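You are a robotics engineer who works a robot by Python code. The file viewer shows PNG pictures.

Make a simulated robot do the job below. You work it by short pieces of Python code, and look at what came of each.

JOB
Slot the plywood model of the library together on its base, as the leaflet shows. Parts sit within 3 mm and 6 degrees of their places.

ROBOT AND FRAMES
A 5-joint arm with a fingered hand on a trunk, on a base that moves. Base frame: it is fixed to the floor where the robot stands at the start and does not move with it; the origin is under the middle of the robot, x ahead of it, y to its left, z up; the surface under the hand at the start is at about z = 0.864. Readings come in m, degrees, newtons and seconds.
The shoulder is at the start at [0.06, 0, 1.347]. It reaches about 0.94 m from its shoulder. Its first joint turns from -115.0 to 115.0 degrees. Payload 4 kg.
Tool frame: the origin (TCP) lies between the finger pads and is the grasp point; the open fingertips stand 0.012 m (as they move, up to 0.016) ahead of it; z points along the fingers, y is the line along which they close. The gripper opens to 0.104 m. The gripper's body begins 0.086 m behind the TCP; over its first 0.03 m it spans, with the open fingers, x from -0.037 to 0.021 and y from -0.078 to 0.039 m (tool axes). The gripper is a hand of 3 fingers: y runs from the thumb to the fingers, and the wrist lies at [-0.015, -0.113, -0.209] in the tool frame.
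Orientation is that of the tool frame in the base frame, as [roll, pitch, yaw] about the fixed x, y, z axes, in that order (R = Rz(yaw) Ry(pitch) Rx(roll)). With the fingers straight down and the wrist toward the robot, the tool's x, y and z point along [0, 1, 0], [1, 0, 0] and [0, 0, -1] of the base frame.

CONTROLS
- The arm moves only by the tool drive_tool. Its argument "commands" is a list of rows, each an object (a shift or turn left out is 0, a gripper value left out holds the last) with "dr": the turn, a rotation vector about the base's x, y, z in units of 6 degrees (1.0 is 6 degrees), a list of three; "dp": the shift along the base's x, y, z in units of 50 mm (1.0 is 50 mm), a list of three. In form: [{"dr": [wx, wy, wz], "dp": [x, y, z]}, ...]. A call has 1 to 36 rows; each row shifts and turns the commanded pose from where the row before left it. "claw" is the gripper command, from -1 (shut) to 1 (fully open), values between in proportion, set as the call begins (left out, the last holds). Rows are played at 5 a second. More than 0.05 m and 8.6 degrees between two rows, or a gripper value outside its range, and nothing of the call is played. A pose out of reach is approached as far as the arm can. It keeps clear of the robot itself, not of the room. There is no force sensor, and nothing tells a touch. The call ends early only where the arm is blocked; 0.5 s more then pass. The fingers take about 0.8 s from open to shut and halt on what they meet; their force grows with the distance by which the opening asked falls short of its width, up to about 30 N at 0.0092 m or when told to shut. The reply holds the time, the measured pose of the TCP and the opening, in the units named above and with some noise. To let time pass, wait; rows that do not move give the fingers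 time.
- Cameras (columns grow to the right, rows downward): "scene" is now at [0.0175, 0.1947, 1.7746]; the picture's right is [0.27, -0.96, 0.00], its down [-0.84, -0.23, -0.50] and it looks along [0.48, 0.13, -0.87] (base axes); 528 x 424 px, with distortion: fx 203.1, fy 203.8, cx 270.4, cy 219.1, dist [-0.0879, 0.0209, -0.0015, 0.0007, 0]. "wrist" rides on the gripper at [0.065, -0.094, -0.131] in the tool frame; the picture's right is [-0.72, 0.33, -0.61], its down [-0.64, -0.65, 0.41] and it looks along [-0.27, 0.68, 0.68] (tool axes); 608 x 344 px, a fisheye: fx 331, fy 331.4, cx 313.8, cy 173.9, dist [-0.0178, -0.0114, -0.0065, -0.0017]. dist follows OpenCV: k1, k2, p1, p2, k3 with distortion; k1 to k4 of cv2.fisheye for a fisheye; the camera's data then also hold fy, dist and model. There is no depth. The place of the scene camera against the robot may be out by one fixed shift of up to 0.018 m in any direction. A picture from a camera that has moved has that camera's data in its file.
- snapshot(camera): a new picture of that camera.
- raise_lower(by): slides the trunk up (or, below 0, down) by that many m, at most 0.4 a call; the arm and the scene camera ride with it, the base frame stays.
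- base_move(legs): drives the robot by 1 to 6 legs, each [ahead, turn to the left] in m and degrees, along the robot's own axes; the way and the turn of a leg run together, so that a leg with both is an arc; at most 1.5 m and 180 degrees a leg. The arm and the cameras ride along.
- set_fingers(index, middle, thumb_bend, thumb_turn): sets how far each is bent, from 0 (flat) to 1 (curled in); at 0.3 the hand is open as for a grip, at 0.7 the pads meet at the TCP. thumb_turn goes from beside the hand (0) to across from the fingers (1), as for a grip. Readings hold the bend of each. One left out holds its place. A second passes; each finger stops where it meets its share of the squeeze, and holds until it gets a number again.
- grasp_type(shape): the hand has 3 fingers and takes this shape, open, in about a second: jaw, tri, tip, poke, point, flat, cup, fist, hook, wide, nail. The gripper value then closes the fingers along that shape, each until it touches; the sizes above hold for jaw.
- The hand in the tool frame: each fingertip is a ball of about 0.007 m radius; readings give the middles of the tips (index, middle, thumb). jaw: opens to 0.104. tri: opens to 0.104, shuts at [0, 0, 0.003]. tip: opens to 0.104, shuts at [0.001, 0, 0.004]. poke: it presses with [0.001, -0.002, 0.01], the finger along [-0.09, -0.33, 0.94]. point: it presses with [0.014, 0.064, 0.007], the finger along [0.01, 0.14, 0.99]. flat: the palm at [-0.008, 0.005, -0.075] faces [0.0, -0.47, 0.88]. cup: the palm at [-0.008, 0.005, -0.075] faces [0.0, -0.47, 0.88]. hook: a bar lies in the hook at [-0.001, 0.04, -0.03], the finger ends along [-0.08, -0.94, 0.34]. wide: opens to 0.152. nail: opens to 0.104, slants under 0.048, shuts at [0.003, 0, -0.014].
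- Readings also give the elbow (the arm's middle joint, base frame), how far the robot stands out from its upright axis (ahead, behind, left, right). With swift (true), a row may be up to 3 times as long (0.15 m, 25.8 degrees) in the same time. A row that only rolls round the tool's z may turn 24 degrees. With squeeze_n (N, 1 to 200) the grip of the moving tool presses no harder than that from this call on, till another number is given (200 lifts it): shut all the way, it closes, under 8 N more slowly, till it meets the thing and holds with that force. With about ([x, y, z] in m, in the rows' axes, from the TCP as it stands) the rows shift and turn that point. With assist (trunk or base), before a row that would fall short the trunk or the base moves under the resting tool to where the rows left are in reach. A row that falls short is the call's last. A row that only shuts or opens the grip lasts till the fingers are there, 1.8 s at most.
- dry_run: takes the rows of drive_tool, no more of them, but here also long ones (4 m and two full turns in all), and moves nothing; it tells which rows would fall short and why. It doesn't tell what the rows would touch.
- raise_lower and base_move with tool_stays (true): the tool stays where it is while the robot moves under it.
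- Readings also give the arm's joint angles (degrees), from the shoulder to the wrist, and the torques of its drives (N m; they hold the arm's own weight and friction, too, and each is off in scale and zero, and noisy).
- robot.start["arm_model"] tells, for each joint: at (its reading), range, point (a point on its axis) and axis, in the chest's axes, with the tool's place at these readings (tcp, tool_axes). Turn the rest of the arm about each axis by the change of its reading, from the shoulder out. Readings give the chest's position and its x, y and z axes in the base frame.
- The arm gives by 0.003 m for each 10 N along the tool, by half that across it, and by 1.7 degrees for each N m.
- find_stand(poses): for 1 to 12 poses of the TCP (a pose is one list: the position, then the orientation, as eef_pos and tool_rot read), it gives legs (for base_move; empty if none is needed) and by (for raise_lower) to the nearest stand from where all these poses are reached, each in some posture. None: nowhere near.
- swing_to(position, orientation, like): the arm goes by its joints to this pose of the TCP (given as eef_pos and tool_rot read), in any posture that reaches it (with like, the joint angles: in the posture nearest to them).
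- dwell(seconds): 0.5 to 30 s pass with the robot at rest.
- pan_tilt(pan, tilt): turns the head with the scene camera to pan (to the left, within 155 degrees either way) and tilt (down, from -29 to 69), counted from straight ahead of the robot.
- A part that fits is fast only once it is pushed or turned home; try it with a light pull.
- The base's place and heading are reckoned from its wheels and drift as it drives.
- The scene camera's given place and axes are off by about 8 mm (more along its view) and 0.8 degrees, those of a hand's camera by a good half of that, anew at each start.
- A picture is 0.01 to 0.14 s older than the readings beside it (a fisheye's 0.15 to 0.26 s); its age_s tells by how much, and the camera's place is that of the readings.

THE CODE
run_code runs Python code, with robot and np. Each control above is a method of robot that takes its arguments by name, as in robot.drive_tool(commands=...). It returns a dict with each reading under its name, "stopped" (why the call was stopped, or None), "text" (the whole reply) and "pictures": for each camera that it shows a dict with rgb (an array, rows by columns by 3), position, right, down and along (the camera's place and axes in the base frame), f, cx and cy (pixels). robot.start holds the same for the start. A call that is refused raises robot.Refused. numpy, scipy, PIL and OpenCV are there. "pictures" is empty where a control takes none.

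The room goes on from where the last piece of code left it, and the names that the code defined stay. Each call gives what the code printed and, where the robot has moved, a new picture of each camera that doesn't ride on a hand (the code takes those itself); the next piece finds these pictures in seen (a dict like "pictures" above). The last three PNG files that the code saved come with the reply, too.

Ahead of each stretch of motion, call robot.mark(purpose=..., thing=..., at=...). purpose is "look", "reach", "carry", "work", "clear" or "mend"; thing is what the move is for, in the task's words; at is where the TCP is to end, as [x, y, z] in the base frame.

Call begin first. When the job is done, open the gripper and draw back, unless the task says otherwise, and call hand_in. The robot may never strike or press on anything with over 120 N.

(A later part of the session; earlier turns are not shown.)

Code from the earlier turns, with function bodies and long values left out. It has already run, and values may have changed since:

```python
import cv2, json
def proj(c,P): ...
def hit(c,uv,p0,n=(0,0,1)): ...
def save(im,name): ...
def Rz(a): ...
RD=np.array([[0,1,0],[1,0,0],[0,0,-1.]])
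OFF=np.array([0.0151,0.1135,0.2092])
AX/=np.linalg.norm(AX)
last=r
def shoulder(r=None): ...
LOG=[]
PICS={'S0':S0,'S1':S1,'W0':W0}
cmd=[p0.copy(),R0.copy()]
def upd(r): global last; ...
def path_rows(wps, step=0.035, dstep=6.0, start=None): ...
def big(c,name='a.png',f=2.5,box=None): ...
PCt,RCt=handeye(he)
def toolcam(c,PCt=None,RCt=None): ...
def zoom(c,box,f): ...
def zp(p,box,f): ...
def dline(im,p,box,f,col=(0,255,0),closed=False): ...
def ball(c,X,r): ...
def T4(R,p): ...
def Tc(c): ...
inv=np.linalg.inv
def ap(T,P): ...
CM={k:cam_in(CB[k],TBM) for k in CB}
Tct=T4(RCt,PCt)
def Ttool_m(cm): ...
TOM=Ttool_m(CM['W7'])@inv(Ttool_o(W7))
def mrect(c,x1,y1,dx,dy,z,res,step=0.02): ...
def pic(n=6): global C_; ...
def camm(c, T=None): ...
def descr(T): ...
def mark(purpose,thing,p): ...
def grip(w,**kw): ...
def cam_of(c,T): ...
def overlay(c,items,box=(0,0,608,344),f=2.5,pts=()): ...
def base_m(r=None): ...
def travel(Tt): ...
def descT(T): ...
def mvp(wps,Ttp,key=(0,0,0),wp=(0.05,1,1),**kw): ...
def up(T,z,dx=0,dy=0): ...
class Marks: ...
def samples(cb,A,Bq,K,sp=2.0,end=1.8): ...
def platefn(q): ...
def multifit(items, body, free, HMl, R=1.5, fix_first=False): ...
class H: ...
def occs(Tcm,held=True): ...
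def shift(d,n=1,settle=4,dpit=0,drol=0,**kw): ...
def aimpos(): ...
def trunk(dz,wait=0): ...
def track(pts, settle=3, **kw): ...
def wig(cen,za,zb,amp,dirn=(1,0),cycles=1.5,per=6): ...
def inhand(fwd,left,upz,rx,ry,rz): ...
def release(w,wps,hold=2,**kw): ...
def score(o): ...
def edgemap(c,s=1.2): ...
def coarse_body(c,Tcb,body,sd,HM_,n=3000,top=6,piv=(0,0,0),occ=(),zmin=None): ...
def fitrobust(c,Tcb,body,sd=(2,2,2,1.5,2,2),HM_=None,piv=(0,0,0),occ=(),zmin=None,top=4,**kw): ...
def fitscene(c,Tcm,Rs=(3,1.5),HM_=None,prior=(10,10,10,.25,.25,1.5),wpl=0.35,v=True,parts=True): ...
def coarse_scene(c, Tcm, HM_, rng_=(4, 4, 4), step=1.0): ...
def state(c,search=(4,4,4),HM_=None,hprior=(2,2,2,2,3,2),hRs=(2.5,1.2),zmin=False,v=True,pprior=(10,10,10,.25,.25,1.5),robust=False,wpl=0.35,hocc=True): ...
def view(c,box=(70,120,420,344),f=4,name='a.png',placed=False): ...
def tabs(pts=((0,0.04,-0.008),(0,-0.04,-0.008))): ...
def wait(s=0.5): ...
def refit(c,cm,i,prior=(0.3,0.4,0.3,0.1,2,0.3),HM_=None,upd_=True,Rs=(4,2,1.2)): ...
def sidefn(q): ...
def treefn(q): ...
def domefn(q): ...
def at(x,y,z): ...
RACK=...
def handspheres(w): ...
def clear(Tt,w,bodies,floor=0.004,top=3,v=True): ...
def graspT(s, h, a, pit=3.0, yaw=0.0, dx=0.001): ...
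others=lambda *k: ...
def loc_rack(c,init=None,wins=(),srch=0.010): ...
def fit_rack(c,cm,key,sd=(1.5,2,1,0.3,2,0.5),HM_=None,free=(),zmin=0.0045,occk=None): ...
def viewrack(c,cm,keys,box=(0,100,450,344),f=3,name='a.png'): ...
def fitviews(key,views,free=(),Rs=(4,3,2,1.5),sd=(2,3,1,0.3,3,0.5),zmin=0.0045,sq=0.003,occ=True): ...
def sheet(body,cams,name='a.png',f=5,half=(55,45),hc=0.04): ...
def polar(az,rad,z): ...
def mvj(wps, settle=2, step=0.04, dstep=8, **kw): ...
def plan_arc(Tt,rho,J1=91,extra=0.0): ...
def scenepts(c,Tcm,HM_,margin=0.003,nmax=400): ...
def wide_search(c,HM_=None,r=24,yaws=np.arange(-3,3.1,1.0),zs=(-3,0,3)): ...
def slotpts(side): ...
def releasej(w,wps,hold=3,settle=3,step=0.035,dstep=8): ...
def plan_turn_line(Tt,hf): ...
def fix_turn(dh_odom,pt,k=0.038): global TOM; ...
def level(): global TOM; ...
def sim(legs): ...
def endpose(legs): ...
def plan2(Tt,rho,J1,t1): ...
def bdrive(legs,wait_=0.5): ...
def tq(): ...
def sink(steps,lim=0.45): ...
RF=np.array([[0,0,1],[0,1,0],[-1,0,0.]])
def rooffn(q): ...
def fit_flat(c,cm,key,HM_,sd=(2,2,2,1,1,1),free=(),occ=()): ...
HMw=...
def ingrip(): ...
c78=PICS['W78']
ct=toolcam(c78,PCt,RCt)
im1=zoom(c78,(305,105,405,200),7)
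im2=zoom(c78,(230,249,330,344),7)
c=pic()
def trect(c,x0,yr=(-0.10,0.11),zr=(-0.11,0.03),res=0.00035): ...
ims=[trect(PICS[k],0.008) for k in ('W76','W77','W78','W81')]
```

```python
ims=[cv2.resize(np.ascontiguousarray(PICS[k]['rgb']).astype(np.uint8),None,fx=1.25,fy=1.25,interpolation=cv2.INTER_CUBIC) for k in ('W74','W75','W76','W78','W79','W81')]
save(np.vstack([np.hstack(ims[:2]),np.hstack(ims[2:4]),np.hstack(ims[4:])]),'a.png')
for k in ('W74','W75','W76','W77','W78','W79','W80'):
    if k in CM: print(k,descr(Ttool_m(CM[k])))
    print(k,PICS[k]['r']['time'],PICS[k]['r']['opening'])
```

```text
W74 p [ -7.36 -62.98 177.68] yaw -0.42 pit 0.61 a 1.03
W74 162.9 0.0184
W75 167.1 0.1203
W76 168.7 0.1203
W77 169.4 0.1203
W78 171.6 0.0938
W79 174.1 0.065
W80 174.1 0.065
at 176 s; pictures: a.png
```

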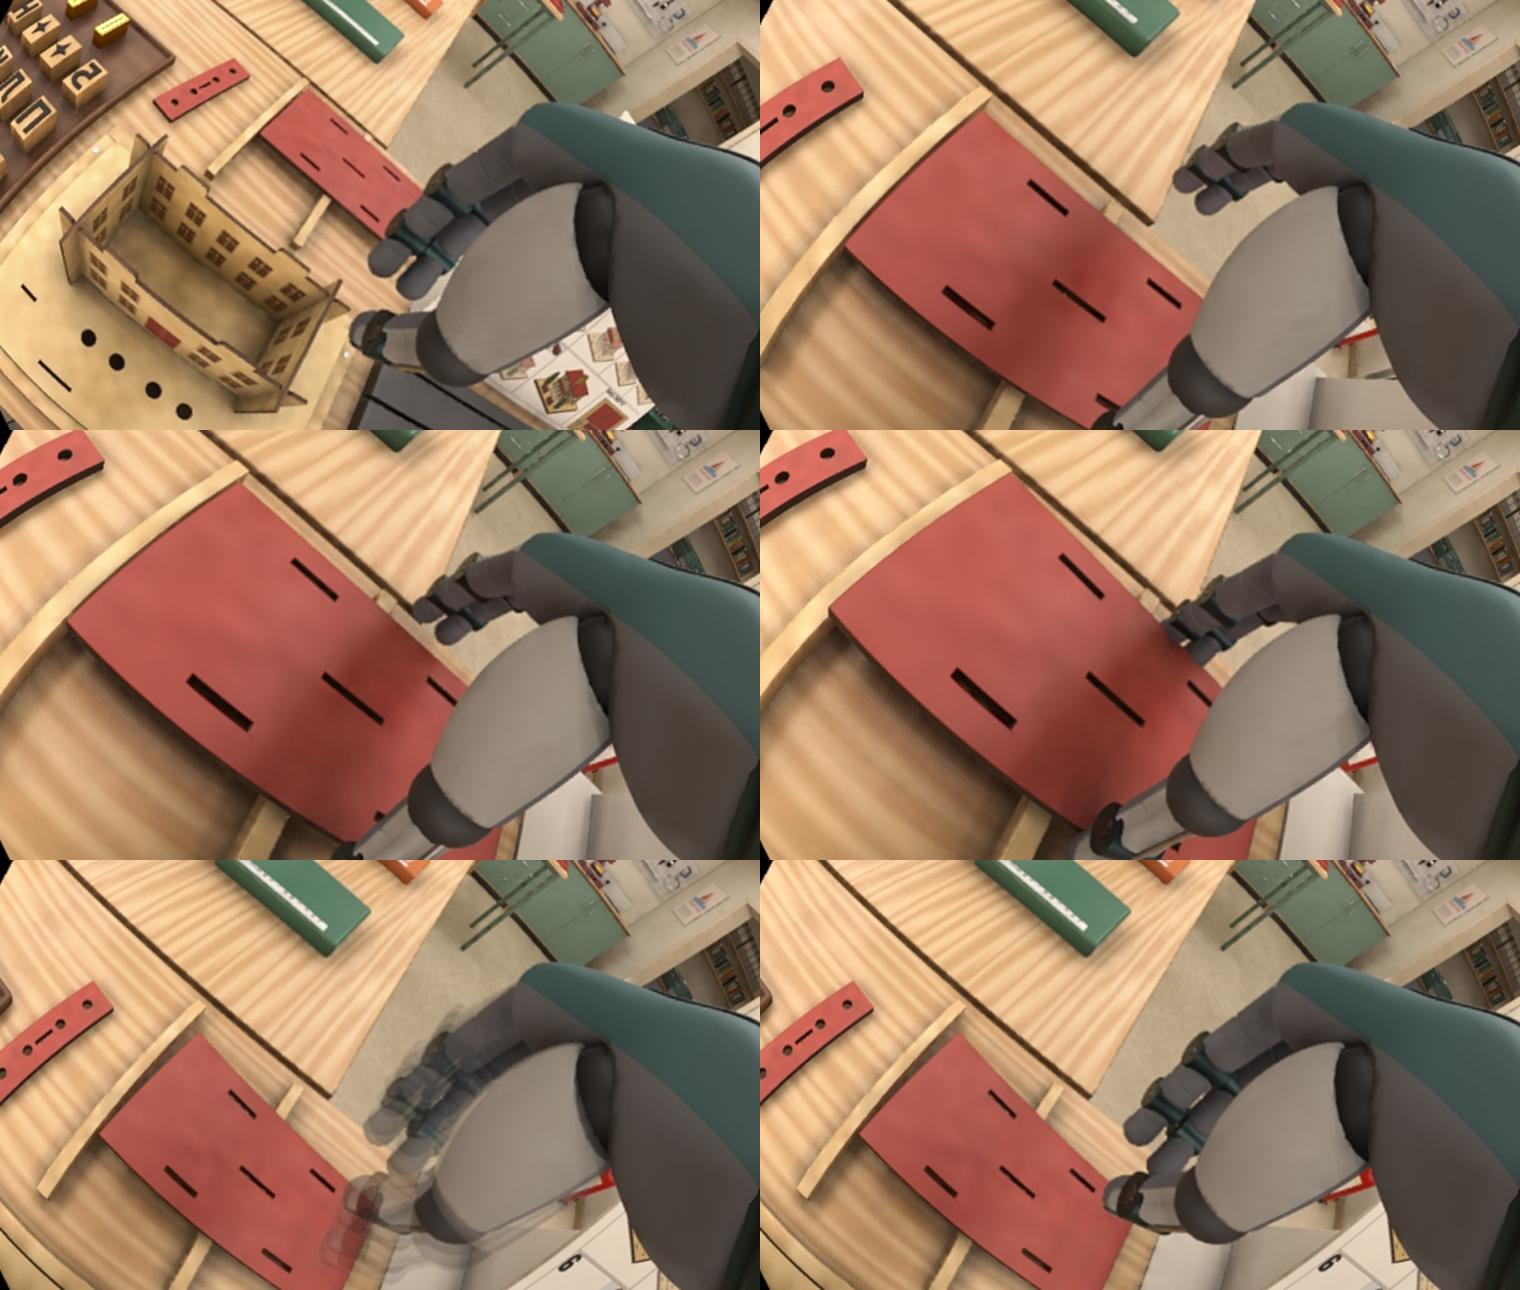

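```python
ops=[(k,v['r']['opening'],v['r'].get('shape')) for k,v in PICS.items() if 'r' in v and 'opening' in v['r'] and k.startswith('W')]
print([(k,o) for k,o,s in ops if o>0.03])
box=(320,105,420,195)
def zz(k,f=7):
    c=PICS[k]; im=zoom(c,box,f); cb=cam_of(c,Tct)
    for t in c['r']['fingertips'][:2]:
        q=proj(cb,np.array([t]))[0]; d=np.linalg.norm(np.array(t)-cb['position'])
        cv2.circle(im,tuple(np.round(zp(q,np.array(box),f)).astype(int)),int(0.007/d*331*f),(0,255,0),1)
    for u in range(box[0],box[2],10): cv2.putText(im,str(u),(int((u-box[0]+.5)*f),10),0,0.35,(0,0,255),1); cv2.line(im,(int((u-box[0]+.5)*f),12),(int((u-box[0]+.5)*f),18),(0,0,255))
    for v in range(box[1]+5,box[3],10): cv2.putText(im,str(v),(0,int((v-box[1]+.5)*f)),0,0.35,(0,0,255),1); cv2.line(im,(24,int((v-box[1]+.5)*f)),(30,int((v-box[1]+.5)*f)),(0,0,255))
    return np.clip((im/255.)**0.7*255,0,255).astype(np.uint8)
k0=[k for k,o,s in ops if 0.1<o<0.11][:1]; print(k0)
ims=[zz(k) for k in (['W76','W78','W75']+(k0 or ['W77']))]
save(np.vstack([np.hstack(ims[:2]),np.hstack(ims[2:])]),'a.png')
```

```text
[('W1', 0.1036), ('W2', 0.1037), ('W3', 0.1037), ('W4', 0.1037), ('W5', 0.1037), ('W75', 0.1203), ('W76', 0.1203), ('W77', 0.1203), ('W78', 0.0938), ('W79', 0.065), ('W80', 0.065), ('W81', 0.065)]
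['W1']
at 176 s; pictures: a.png
```

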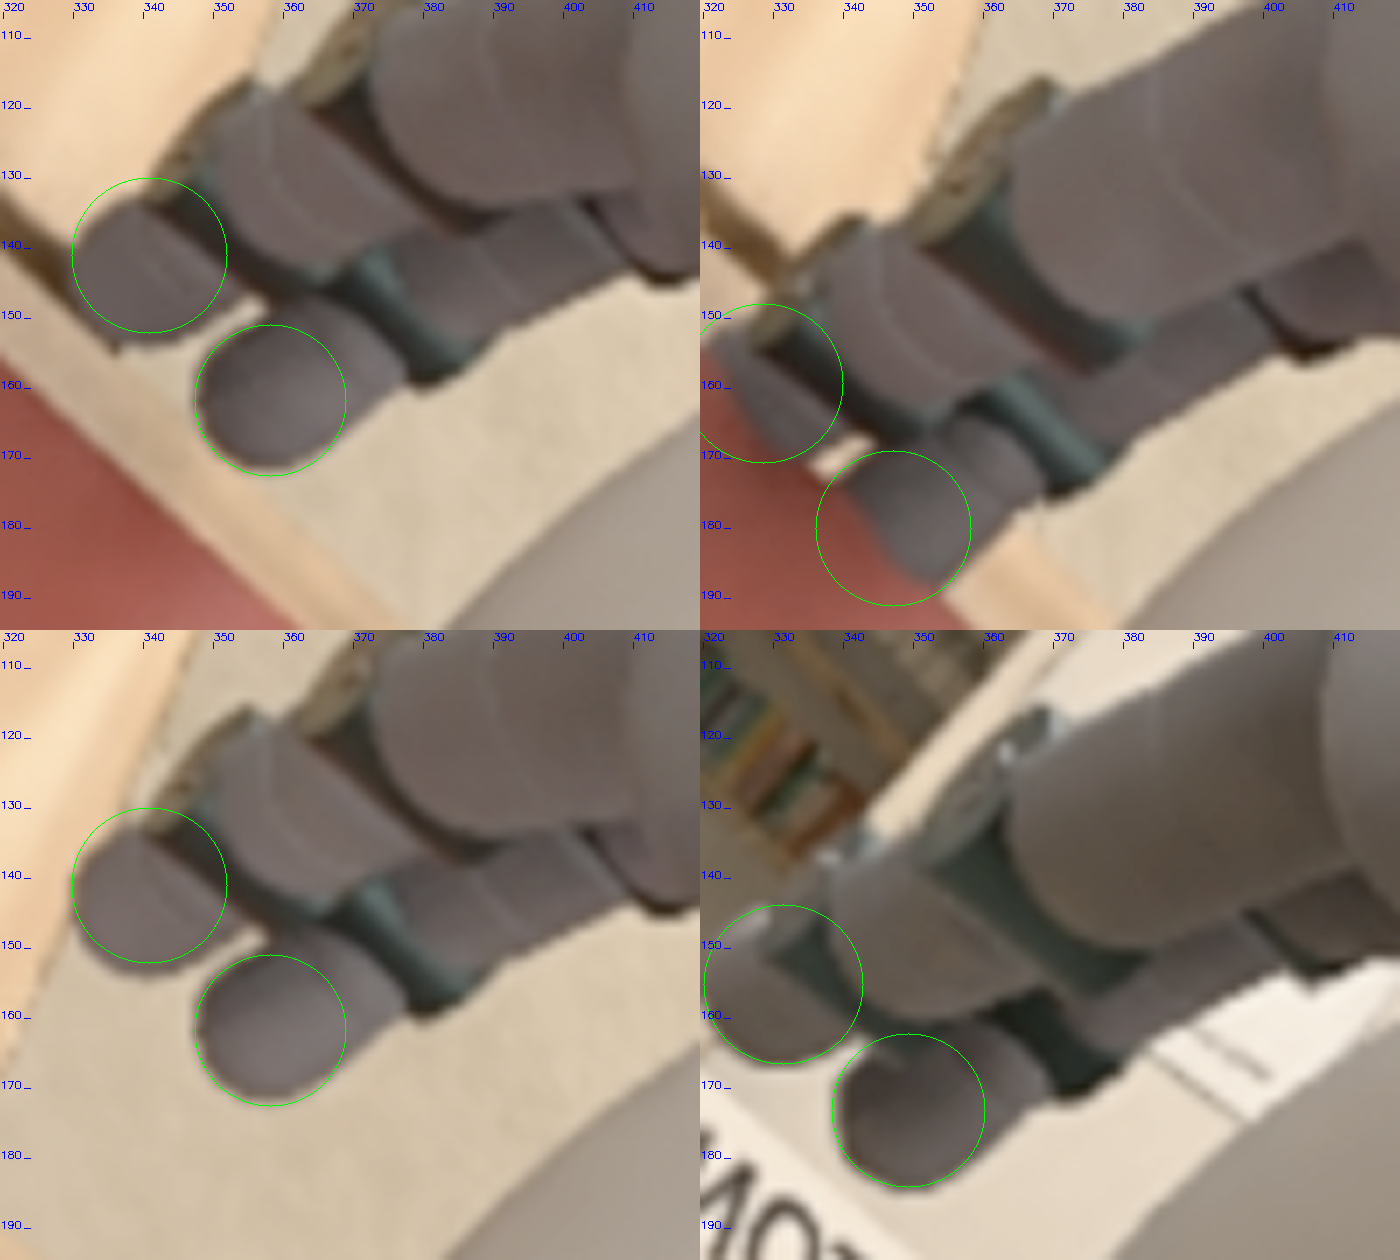

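```python
cm81=camm(PICS['W81'])
A=mrect(CM['W74'],0.32,0.10,0.22,0.28,0.0015,0.0004); B=mrect(cm81,0.32,0.10,0.22,0.28,0.0015,0.0004)
print(A.shape); save(np.hstack([A,B]),'a.png')
print(descT(T4(RACK['RF'][1][:3,:3]@RF.T,RACK['RF'][1][:3,3])), base_m(), ap(TOM,shoulder()), descr(TOM@T4(cmd[1],cmd[0])))
```

```text
(550, 700, 3)
p [200.37 -62.4    2.11] rot [ 6.42 -0.06 -3.75] (np.float64(-0.5051169920196911), np.float64(-0.01779504107183186), np.float64(-90.01858272365219)) [-0.5051 -0.0778  0.2476] p [191.39 -75.49 133.26] yaw -0.97 pit 0.00 a -0.14
at 176 s; pictures: a.png
```

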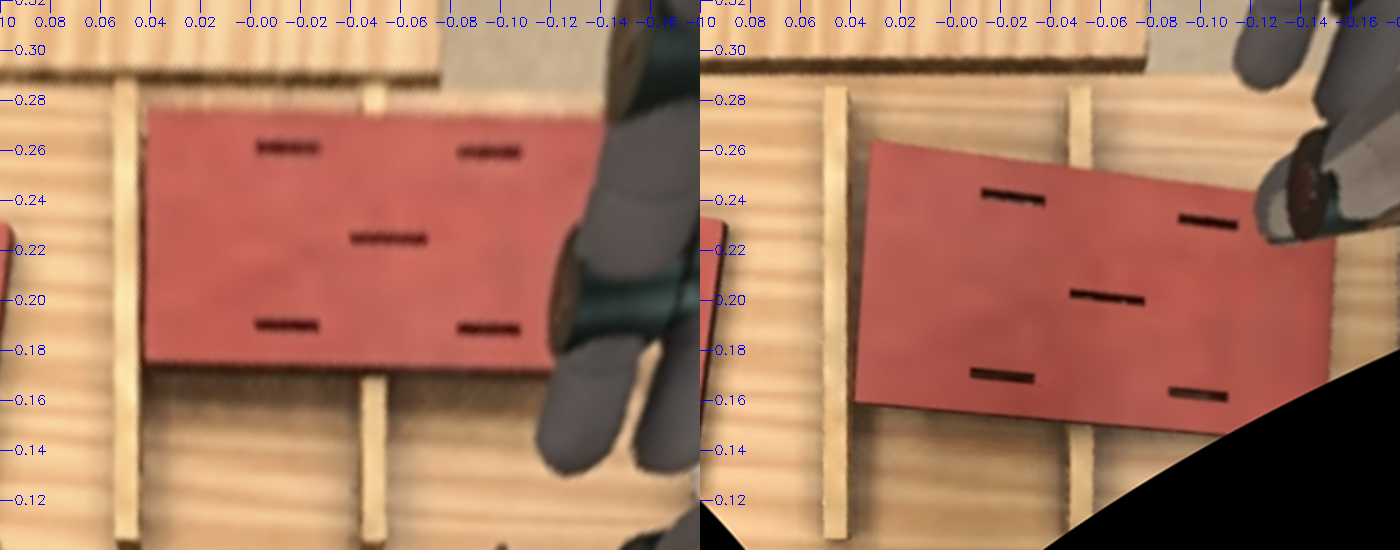

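```python
print([k for k in PICS if not k.startswith('W')])
s0=robot.start['pictures']['scene']; 
ims=[cv2.resize(np.ascontiguousarray(PICS[k]['rgb']).astype(np.uint8),None,fx=1.25,fy=1.25,interpolation=cv2.INTER_CUBIC) for k in ('W1','W2','W3','W5')]
save(np.vstack([np.hstack(ims[:2]),np.hstack(ims[2:4])]),'a.png')
save(cv2.resize(np.ascontiguousarray(s0['rgb']).astype(np.uint8),None,fx=2.5,fy=2.5,interpolation=cv2.INTER_CUBIC),'b.png')
```

```text
['S0', 'S1', 'S2', 'S3']
at 176 s; pictures: a.png, b.png
```

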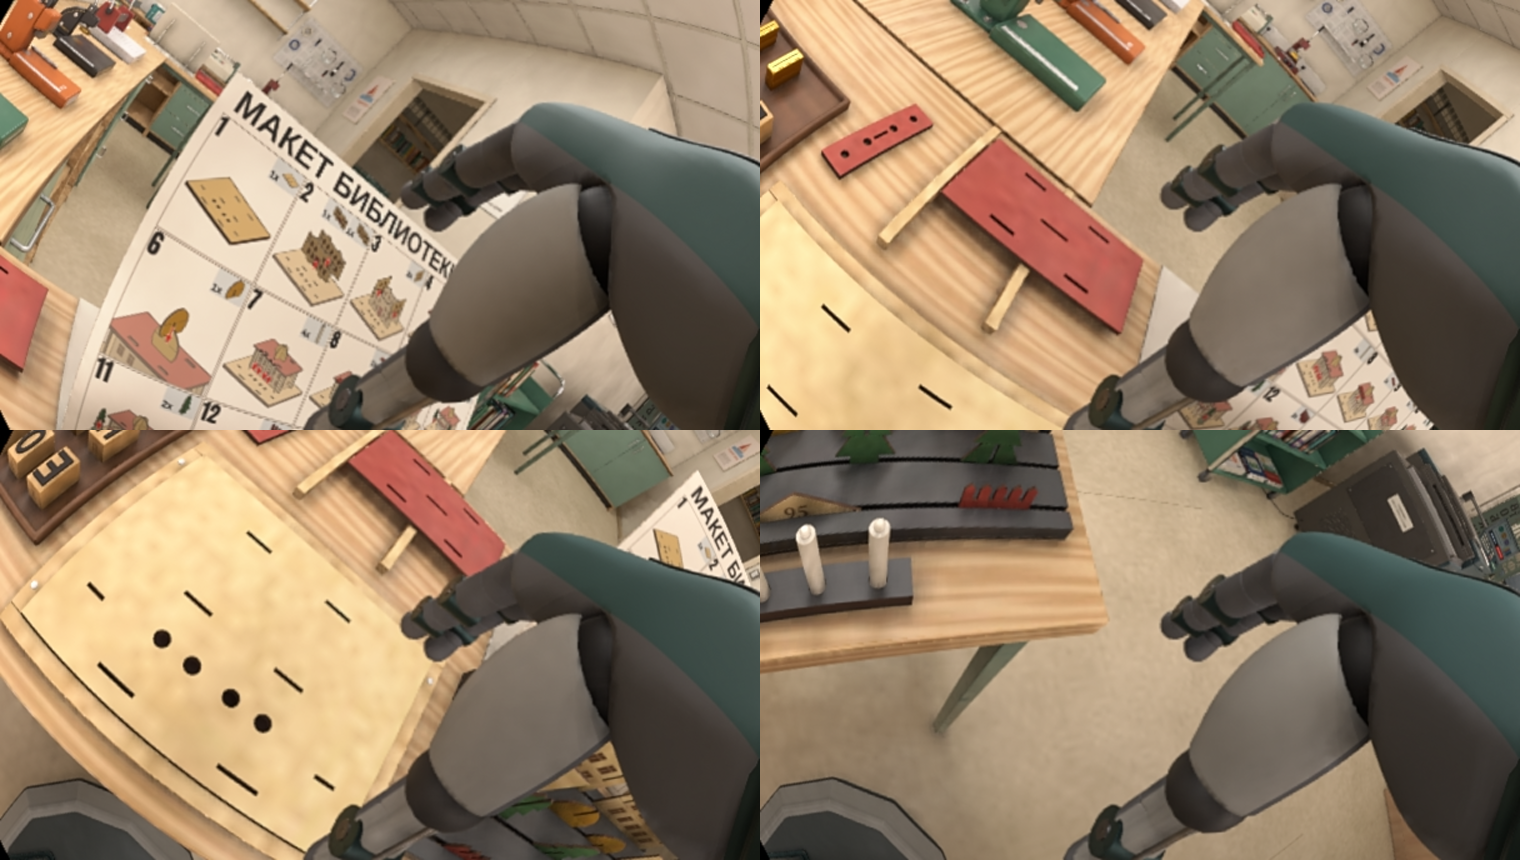

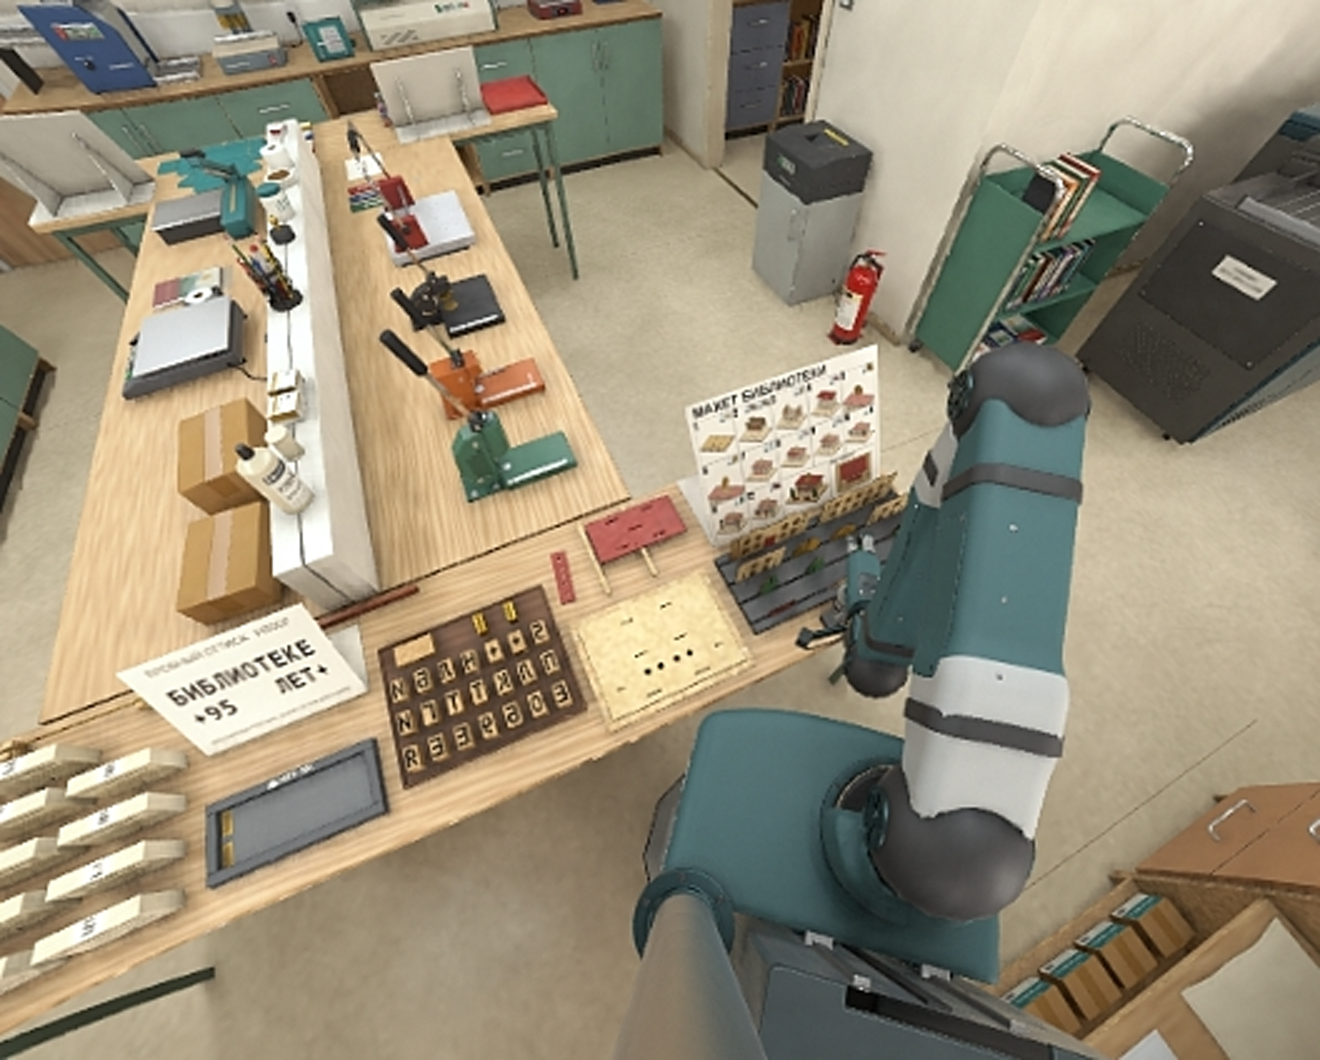

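```python
level()
TR=RACK['RF'][1]
pg=np.array([0.2004+0.0344*np.tan(np.radians(3.75)),-0.027,0.005])
mark('mend','roof',pg)
r=upd(robot.base_move(legs=[[-0.062,0]])); print(r['stopped'],r['time']); c=pic(1)
print(base_m(),ap(TOM,shoulder()))
c=mvj([(pg+[0,0,0.032],0,1.6)],settle=3,claw=0.53,squeeze_n=200)
cm=camm(c); CM[c['name']]=cm; print(descr(Ttool_m(cm)))
save(overlay(c,[(RACK['RF'][0],inv(TR)@Tc(cm),(0,255,0))],(0,0,608,344),2),'a.png')
```

```text
None 177.4
(np.float64(-0.5035329404044098), np.float64(0.045825244847677526), np.float64(-90.13668957085928)) [-0.5037 -0.0142  0.2479]
W83 t 178.8   open 0.1169 J [-87.9, 50.9, 76.3, 15.7, 1.7]
p [201.65 -25.94  37.7 ] yaw -3.60 pit -0.02 a 1.05
at 179 s; pictures: scene, a.png
```

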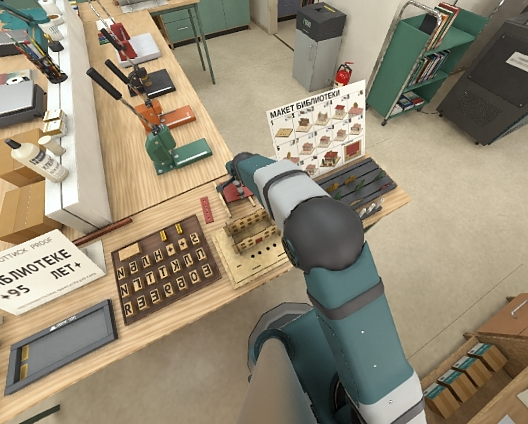

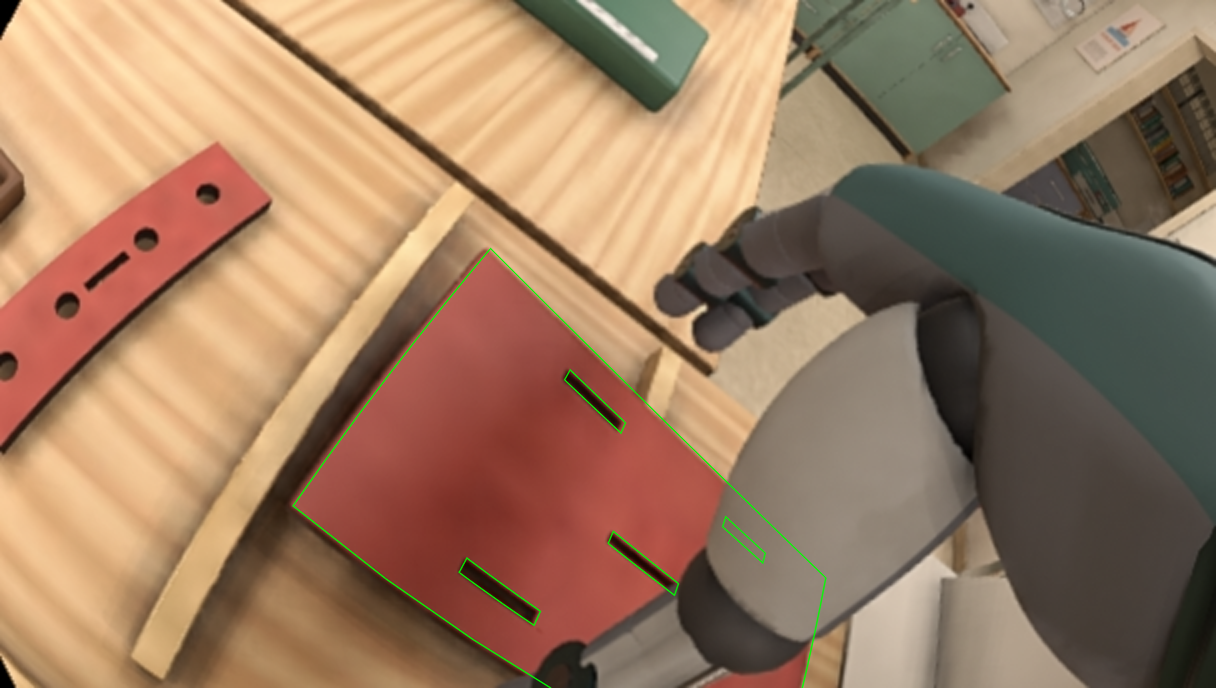

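```python
HMw2=cv2.dilate(HMw.astype(np.uint8),np.ones((9,9),np.uint8)).astype(HMw.dtype) if HMw.dtype!=object else HMw
print(HMw.dtype,HMw.shape,HMw.mean())
TR=fit_flat(c,cm,'RF',HMw2,sd=(3,3,3,2,2,2))
Tt=Ttool_m(cm)
def roofin(Tt,TR):
    Q=inv(T4(TR[:3,:3]@RF.T,TR[:3,3]))@Tt
    print('  tool in roof frame',descr(Q),'tips',(ap(Q,np.array(last['fingertips']))*1e3).round(1).tolist()); return Q
roofin(Tt,TR)
save(mrect(cm,0.32,0.10,0.22,0.28,0.0015,0.0004),'b.png')
save(overlay(c,[(RACK['RF'][0],inv(TR)@Tc(cm),(0,255,0))],(120,100,420,344),4,[H.ro]),'a.png')
```

```text
bool (344, 608) 0.301421932374541
  fit roof n 305 mad 0.13 e [-0.  0. -0. -0.  0.  0.] sd [0.19 0.08 0.13 0.08 0.12 0.09] 
   roof p [200.23 -61.73   2.04] rot [ 6.5   0.12 -3.66]
  tool in roof frame p [-1.06 39.62 31.37] yaw 0.09 pit 0.29 a -5.44 tips [[63.7, 45.3, 32.9], [65.3, 28.3, 32.9], [-65.3, 39.6, 33.2]]
at 179 s; pictures: b.png, a.png
```

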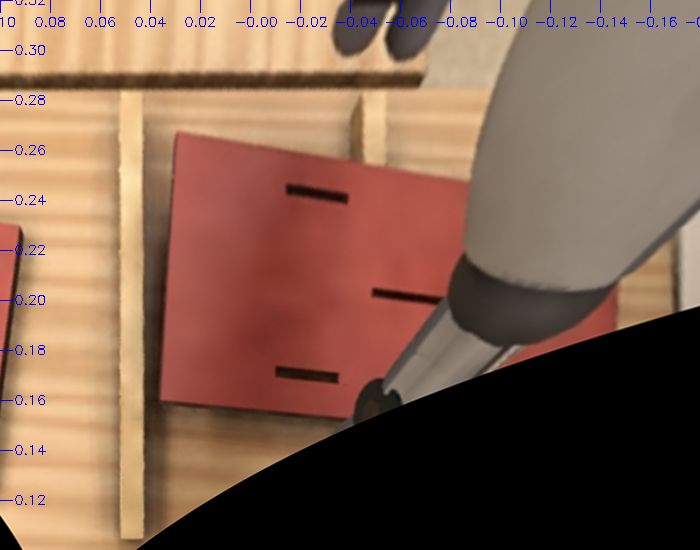

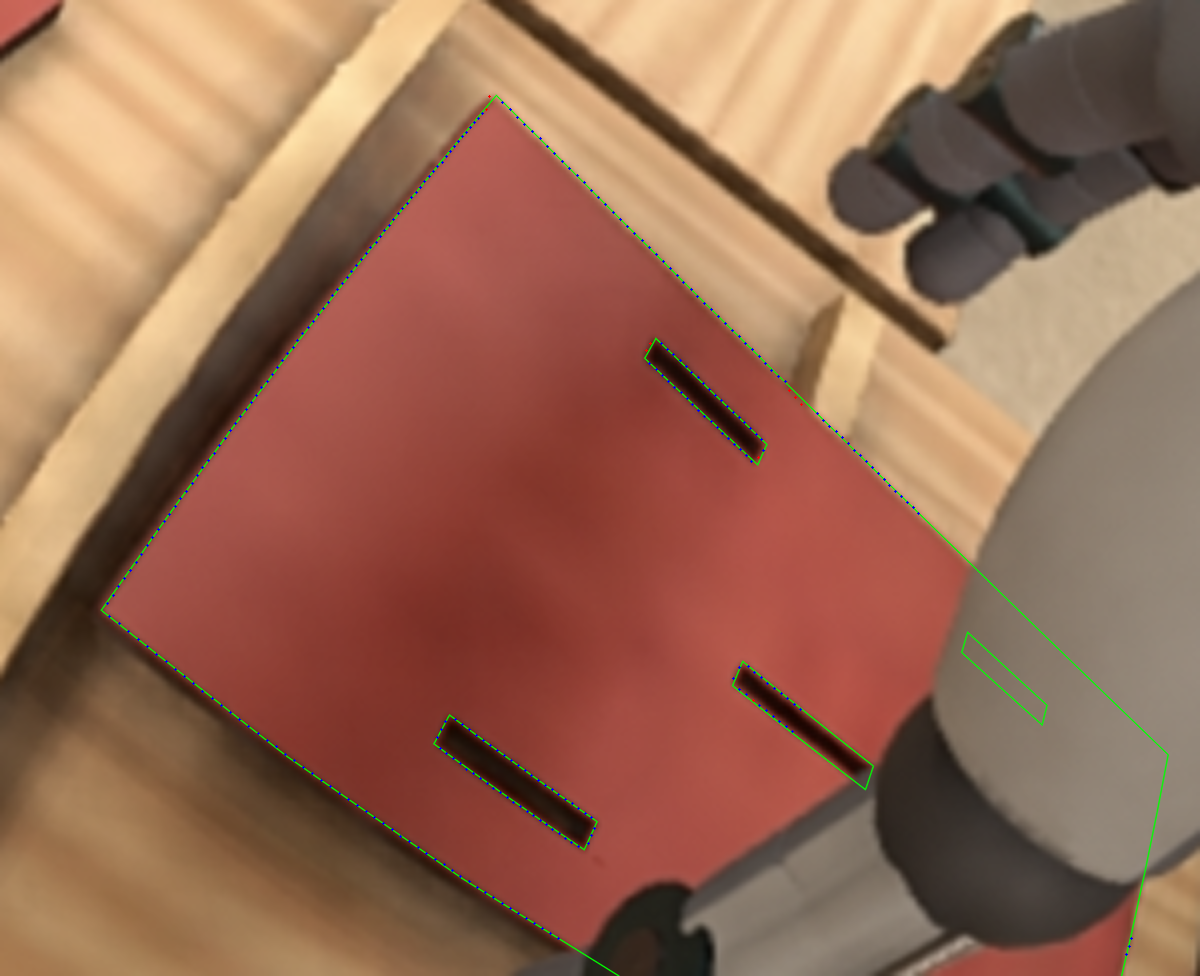

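```python
pg=np.array([0.2002+0.0427*np.tan(np.radians(3.66)),-0.019,0.0058])
mark('mend','roof',pg)
c=mvj([(pg+[0,0,0.012],0,2.2,0.015),(pg,0,2.2,0.008)],settle=2)
cm=camm(c); CM[c['name']]=cm; print(descr(Ttool_m(cm)))
TR=fit_flat(c,cm,'RF',HMw2,sd=(3,3,3,2,2,2)); Q=roofin(Ttool_m(cm),TR)
save(overlay(c,[(RACK['RF'][0],inv(TR)@Tc(cm),(0,255,0))],(100,80,420,344),3.5,[H.ro]),'a.png')
```

```text
W84 t 180.1   open 0.1176 J [-88.4, 54.7, 74.9, 13.5, 2.2]
p [206.27 -19.21   5.81] yaw -3.38 pit -0.14 a 1.14
  fit roof n 259 mad 0.14 e [ 0.03 -0.01  0.02 -0.   -0.02 -0.01] sd [0.16 0.08 0.15 0.06 0.13 0.06] 
   roof p [201.66 -62.05   2.08] rot [ 6.46  0.28 -3.68]
  tool in roof frame p [ 1.84 43.2  -1.12] yaw 0.32 pit 0.31 a -5.31 tips [[66.6, 49.2, 0.4], [68.3, 32.1, 0.4], [-62.4, 42.9, 0.7]]
at 180 s; pictures: scene, a.png
```

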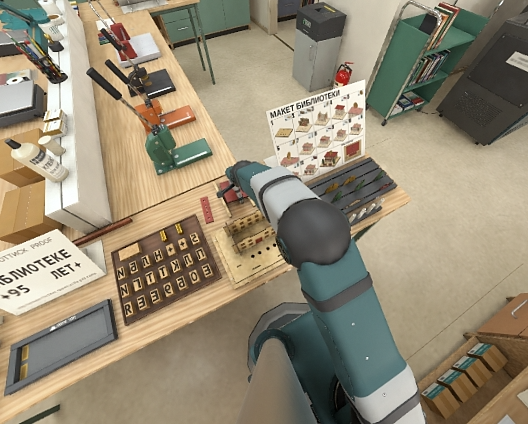

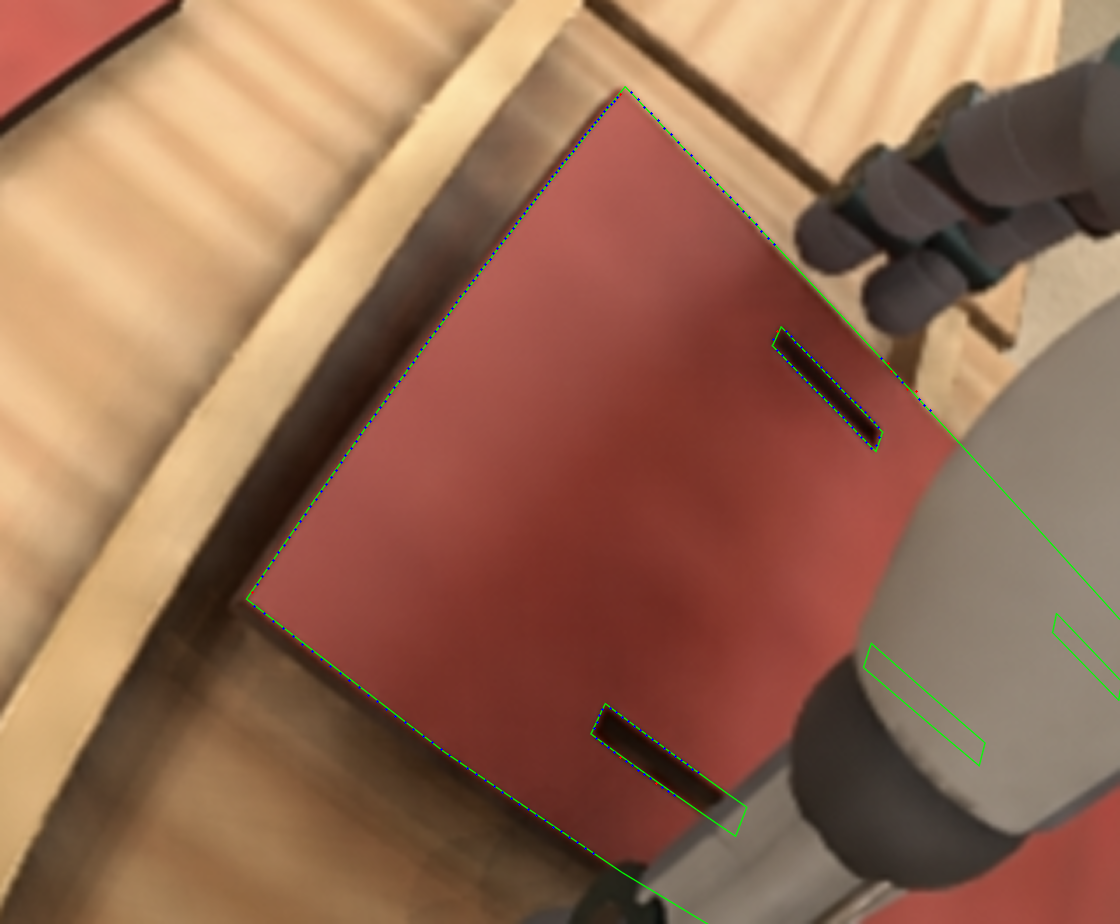

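```python
c=grip(None,n=3,squeeze_n=6)
cm=camm(c); CM[c['name']]=cm
HMr=HMw2.copy(); HMr[120:200,300:400]=True; HMr[270:,270:420]=True
TR=fit_flat(c,cm,'RF',HMr,sd=(3,3,3,2,2,2)); Q=roofin(Ttool_m(cm),TR)
save(overlay(c,[(RACK['RF'][0],inv(TR)@Tc(cm),(0,255,0))],(100,80,420,344),3.5,[H.ro]),'a.png')
```

```text
W85 t 181.8  open 0.0962 [[0.0057, 0.0529, 0.0041], [-0.0111, 0.0528, 0.0032], [0.0003, -0.0583, 0.0019]] [0.35, 0.35, 0.31, 0.97] tq [-0.32, -20.44, -6.51, -0.71, 0.03]
  fit roof n 177 mad 0.07 e [-0.01  0.01 -0.02  0.01  0.01  0.  ] sd [0.19 0.08 0.19 0.07 0.18 0.07] 
   roof p [201.09 -62.36   3.1 ] rot [ 4.72  0.11 -3.24]
  tool in roof frame p [ 2.86 43.42 -0.61] yaw -0.14 pit 0.07 a -3.58 tips [[55.8, 48.7, -5.0], [55.6, 32.0, -3.1], [-55.4, 43.7, -2.6]]
at 182 s; pictures: scene, a.png
```

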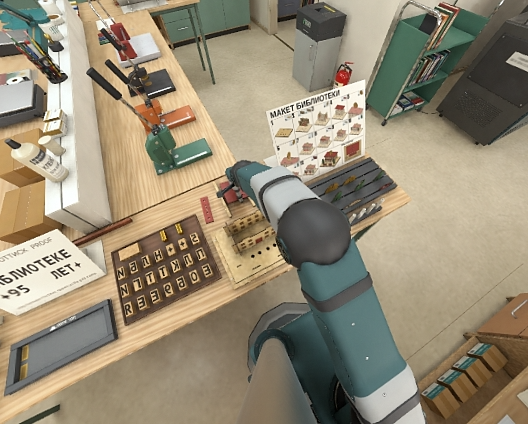

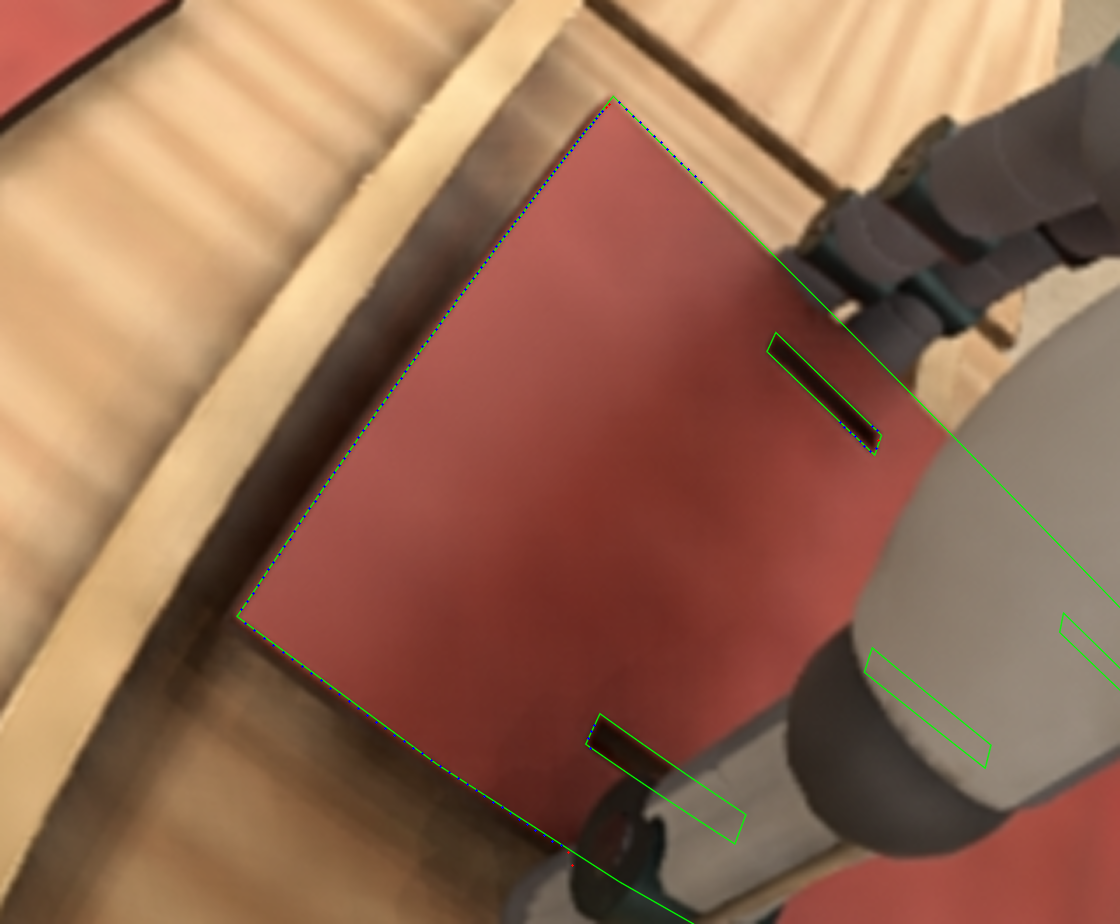

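```python
p0=Ttool_m(cm)[:3,3]; p1=np.array([p0[0],0.0255,0.0028])
mark('mend','roof',p1)
c=mvj([(p0+[0,0.016,0.0],0,2.8,0.008),(p1,0,3.8,0.012)],settle=3)
cm=camm(c); CM[c['name']]=cm; Tt=Ttool_m(cm); print(descr(Tt),last['fingertips'])
TR=Tt@inv(Q)@T4(RF,[0,0,0]); TR=T4(Rz(-1.1)@RF,[TR[0,3],TR[1,3],0.003]); RACK['RF']=(RACK['RF'][0],TR)
TR=fit_flat(c,cm,'RF',HMr,sd=(3,3,3,2,2,2)); Q=roofin(Tt,TR)
save(overlay(c,[(RACK['RF'][0],inv(TR)@Tc(cm),(0,255,0))],(100,80,420,344),3.5,[H.ro]),'a.png')
```

```text
W86 t 183.6   open 0.0957 J [-91.9, 55.2, 74.9, 12.9, 4.2]
p [206.32  23.41   2.98] yaw -1.65 pit -0.03 a 2.55 [[0.0057, 0.0529, 0.0041], [-0.0111, 0.0528, 0.0032], [0.0006, -0.0581, 0.0014]]
  fit roof n 187 mad 0.10 e [ 0.02 -0.05 -0.14  0.11 -0.    0.01] sd [0.16 0.03 0.14 0.05 0.16 0.06] 
   roof p [201.55 -19.92   3.54] rot [-0.17 -0.41 -1.43]
  tool in roof frame p [ 3.68 43.44 -0.46] yaw -0.22 pit -0.45 a 2.71 tips [[56.6, 49.1, -4.7], [56.4, 32.3, -4.6], [-54.4, 44.3, -1.4]]
at 184 s; pictures: scene, a.png
```

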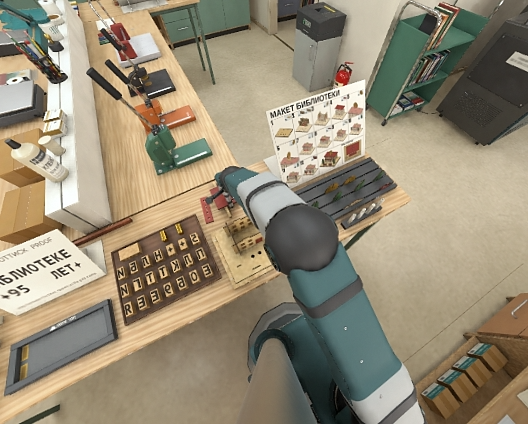

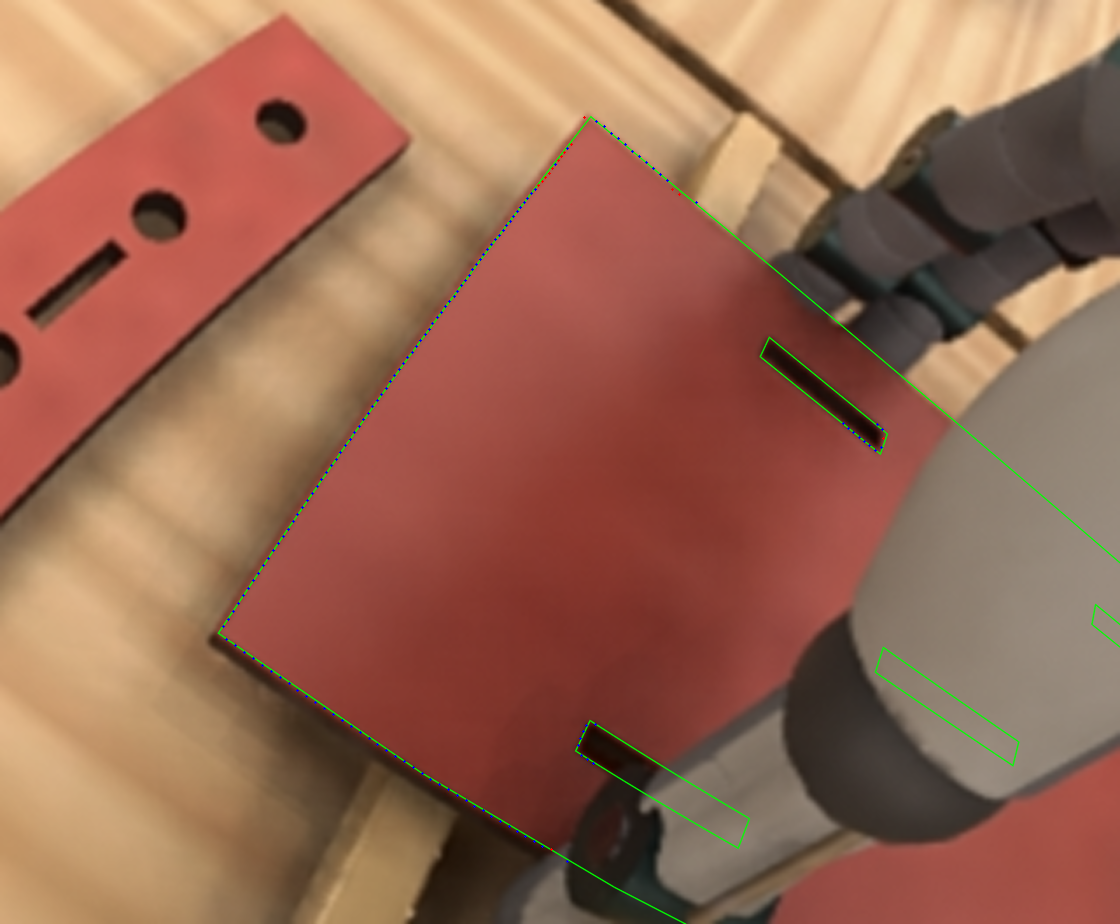

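```python
TRm=T4(TR[:3,:3]@RF.T,TR[:3,3]); pg=ap(T4(Rz(-1.43),TRm[:3,3]),[-0.0005,0.0025,-0.0014]); p0=Tt[:3,3]
mark('reach','roof',pg)
rows,pp,RR=path_rows([(ap(inv(TOM),pg),0,0,0.018)],0.035,8)
r=upd(robot.drive_tool(commands=[{'dp':[0,0,0]}]*2+rows+[{'dp':[0,0,0]}]*3,claw=0.48,squeeze_n=200)); c=pic(); print(r['time'],r['opening'],r['stopped'])
cm=camm(c); CM[c['name']]=cm; Tt=Ttool_m(cm); print(descr(Tt))
TR=fit_flat(c,cm,'RF',HMr,sd=(3,3,3,2,2,2)); Q=roofin(Tt,TR)
save(overlay(c,[(RACK['RF'][0],inv(TR)@Tc(cm),(0,255,0))],(20,40,420,344),3,[H.ro]),'a.png')
```

```text
186.4 0.1108 None
p [200.1  -15.01   2.59] yaw -1.44 pit 0.07 a 0.04
  fit roof n 402 mad 0.17 e [-0. -0. -0. -0.  0.  0.] sd [0.07 0.03 0.05 0.03 0.07 0.05] 
   roof p [198.62 -19.3    4.01] rot [-0.15  0.37 -1.76]
  tool in roof frame p [ 1.36  4.34 -1.4 ] yaw 0.31 pit 0.44 a 0.19 tips [[60.3, 10.7, -3.1], [65.2, -5.6, -3.6], [-62.5, 4.5, -0.7]]
at 186 s; pictures: scene, a.png
```

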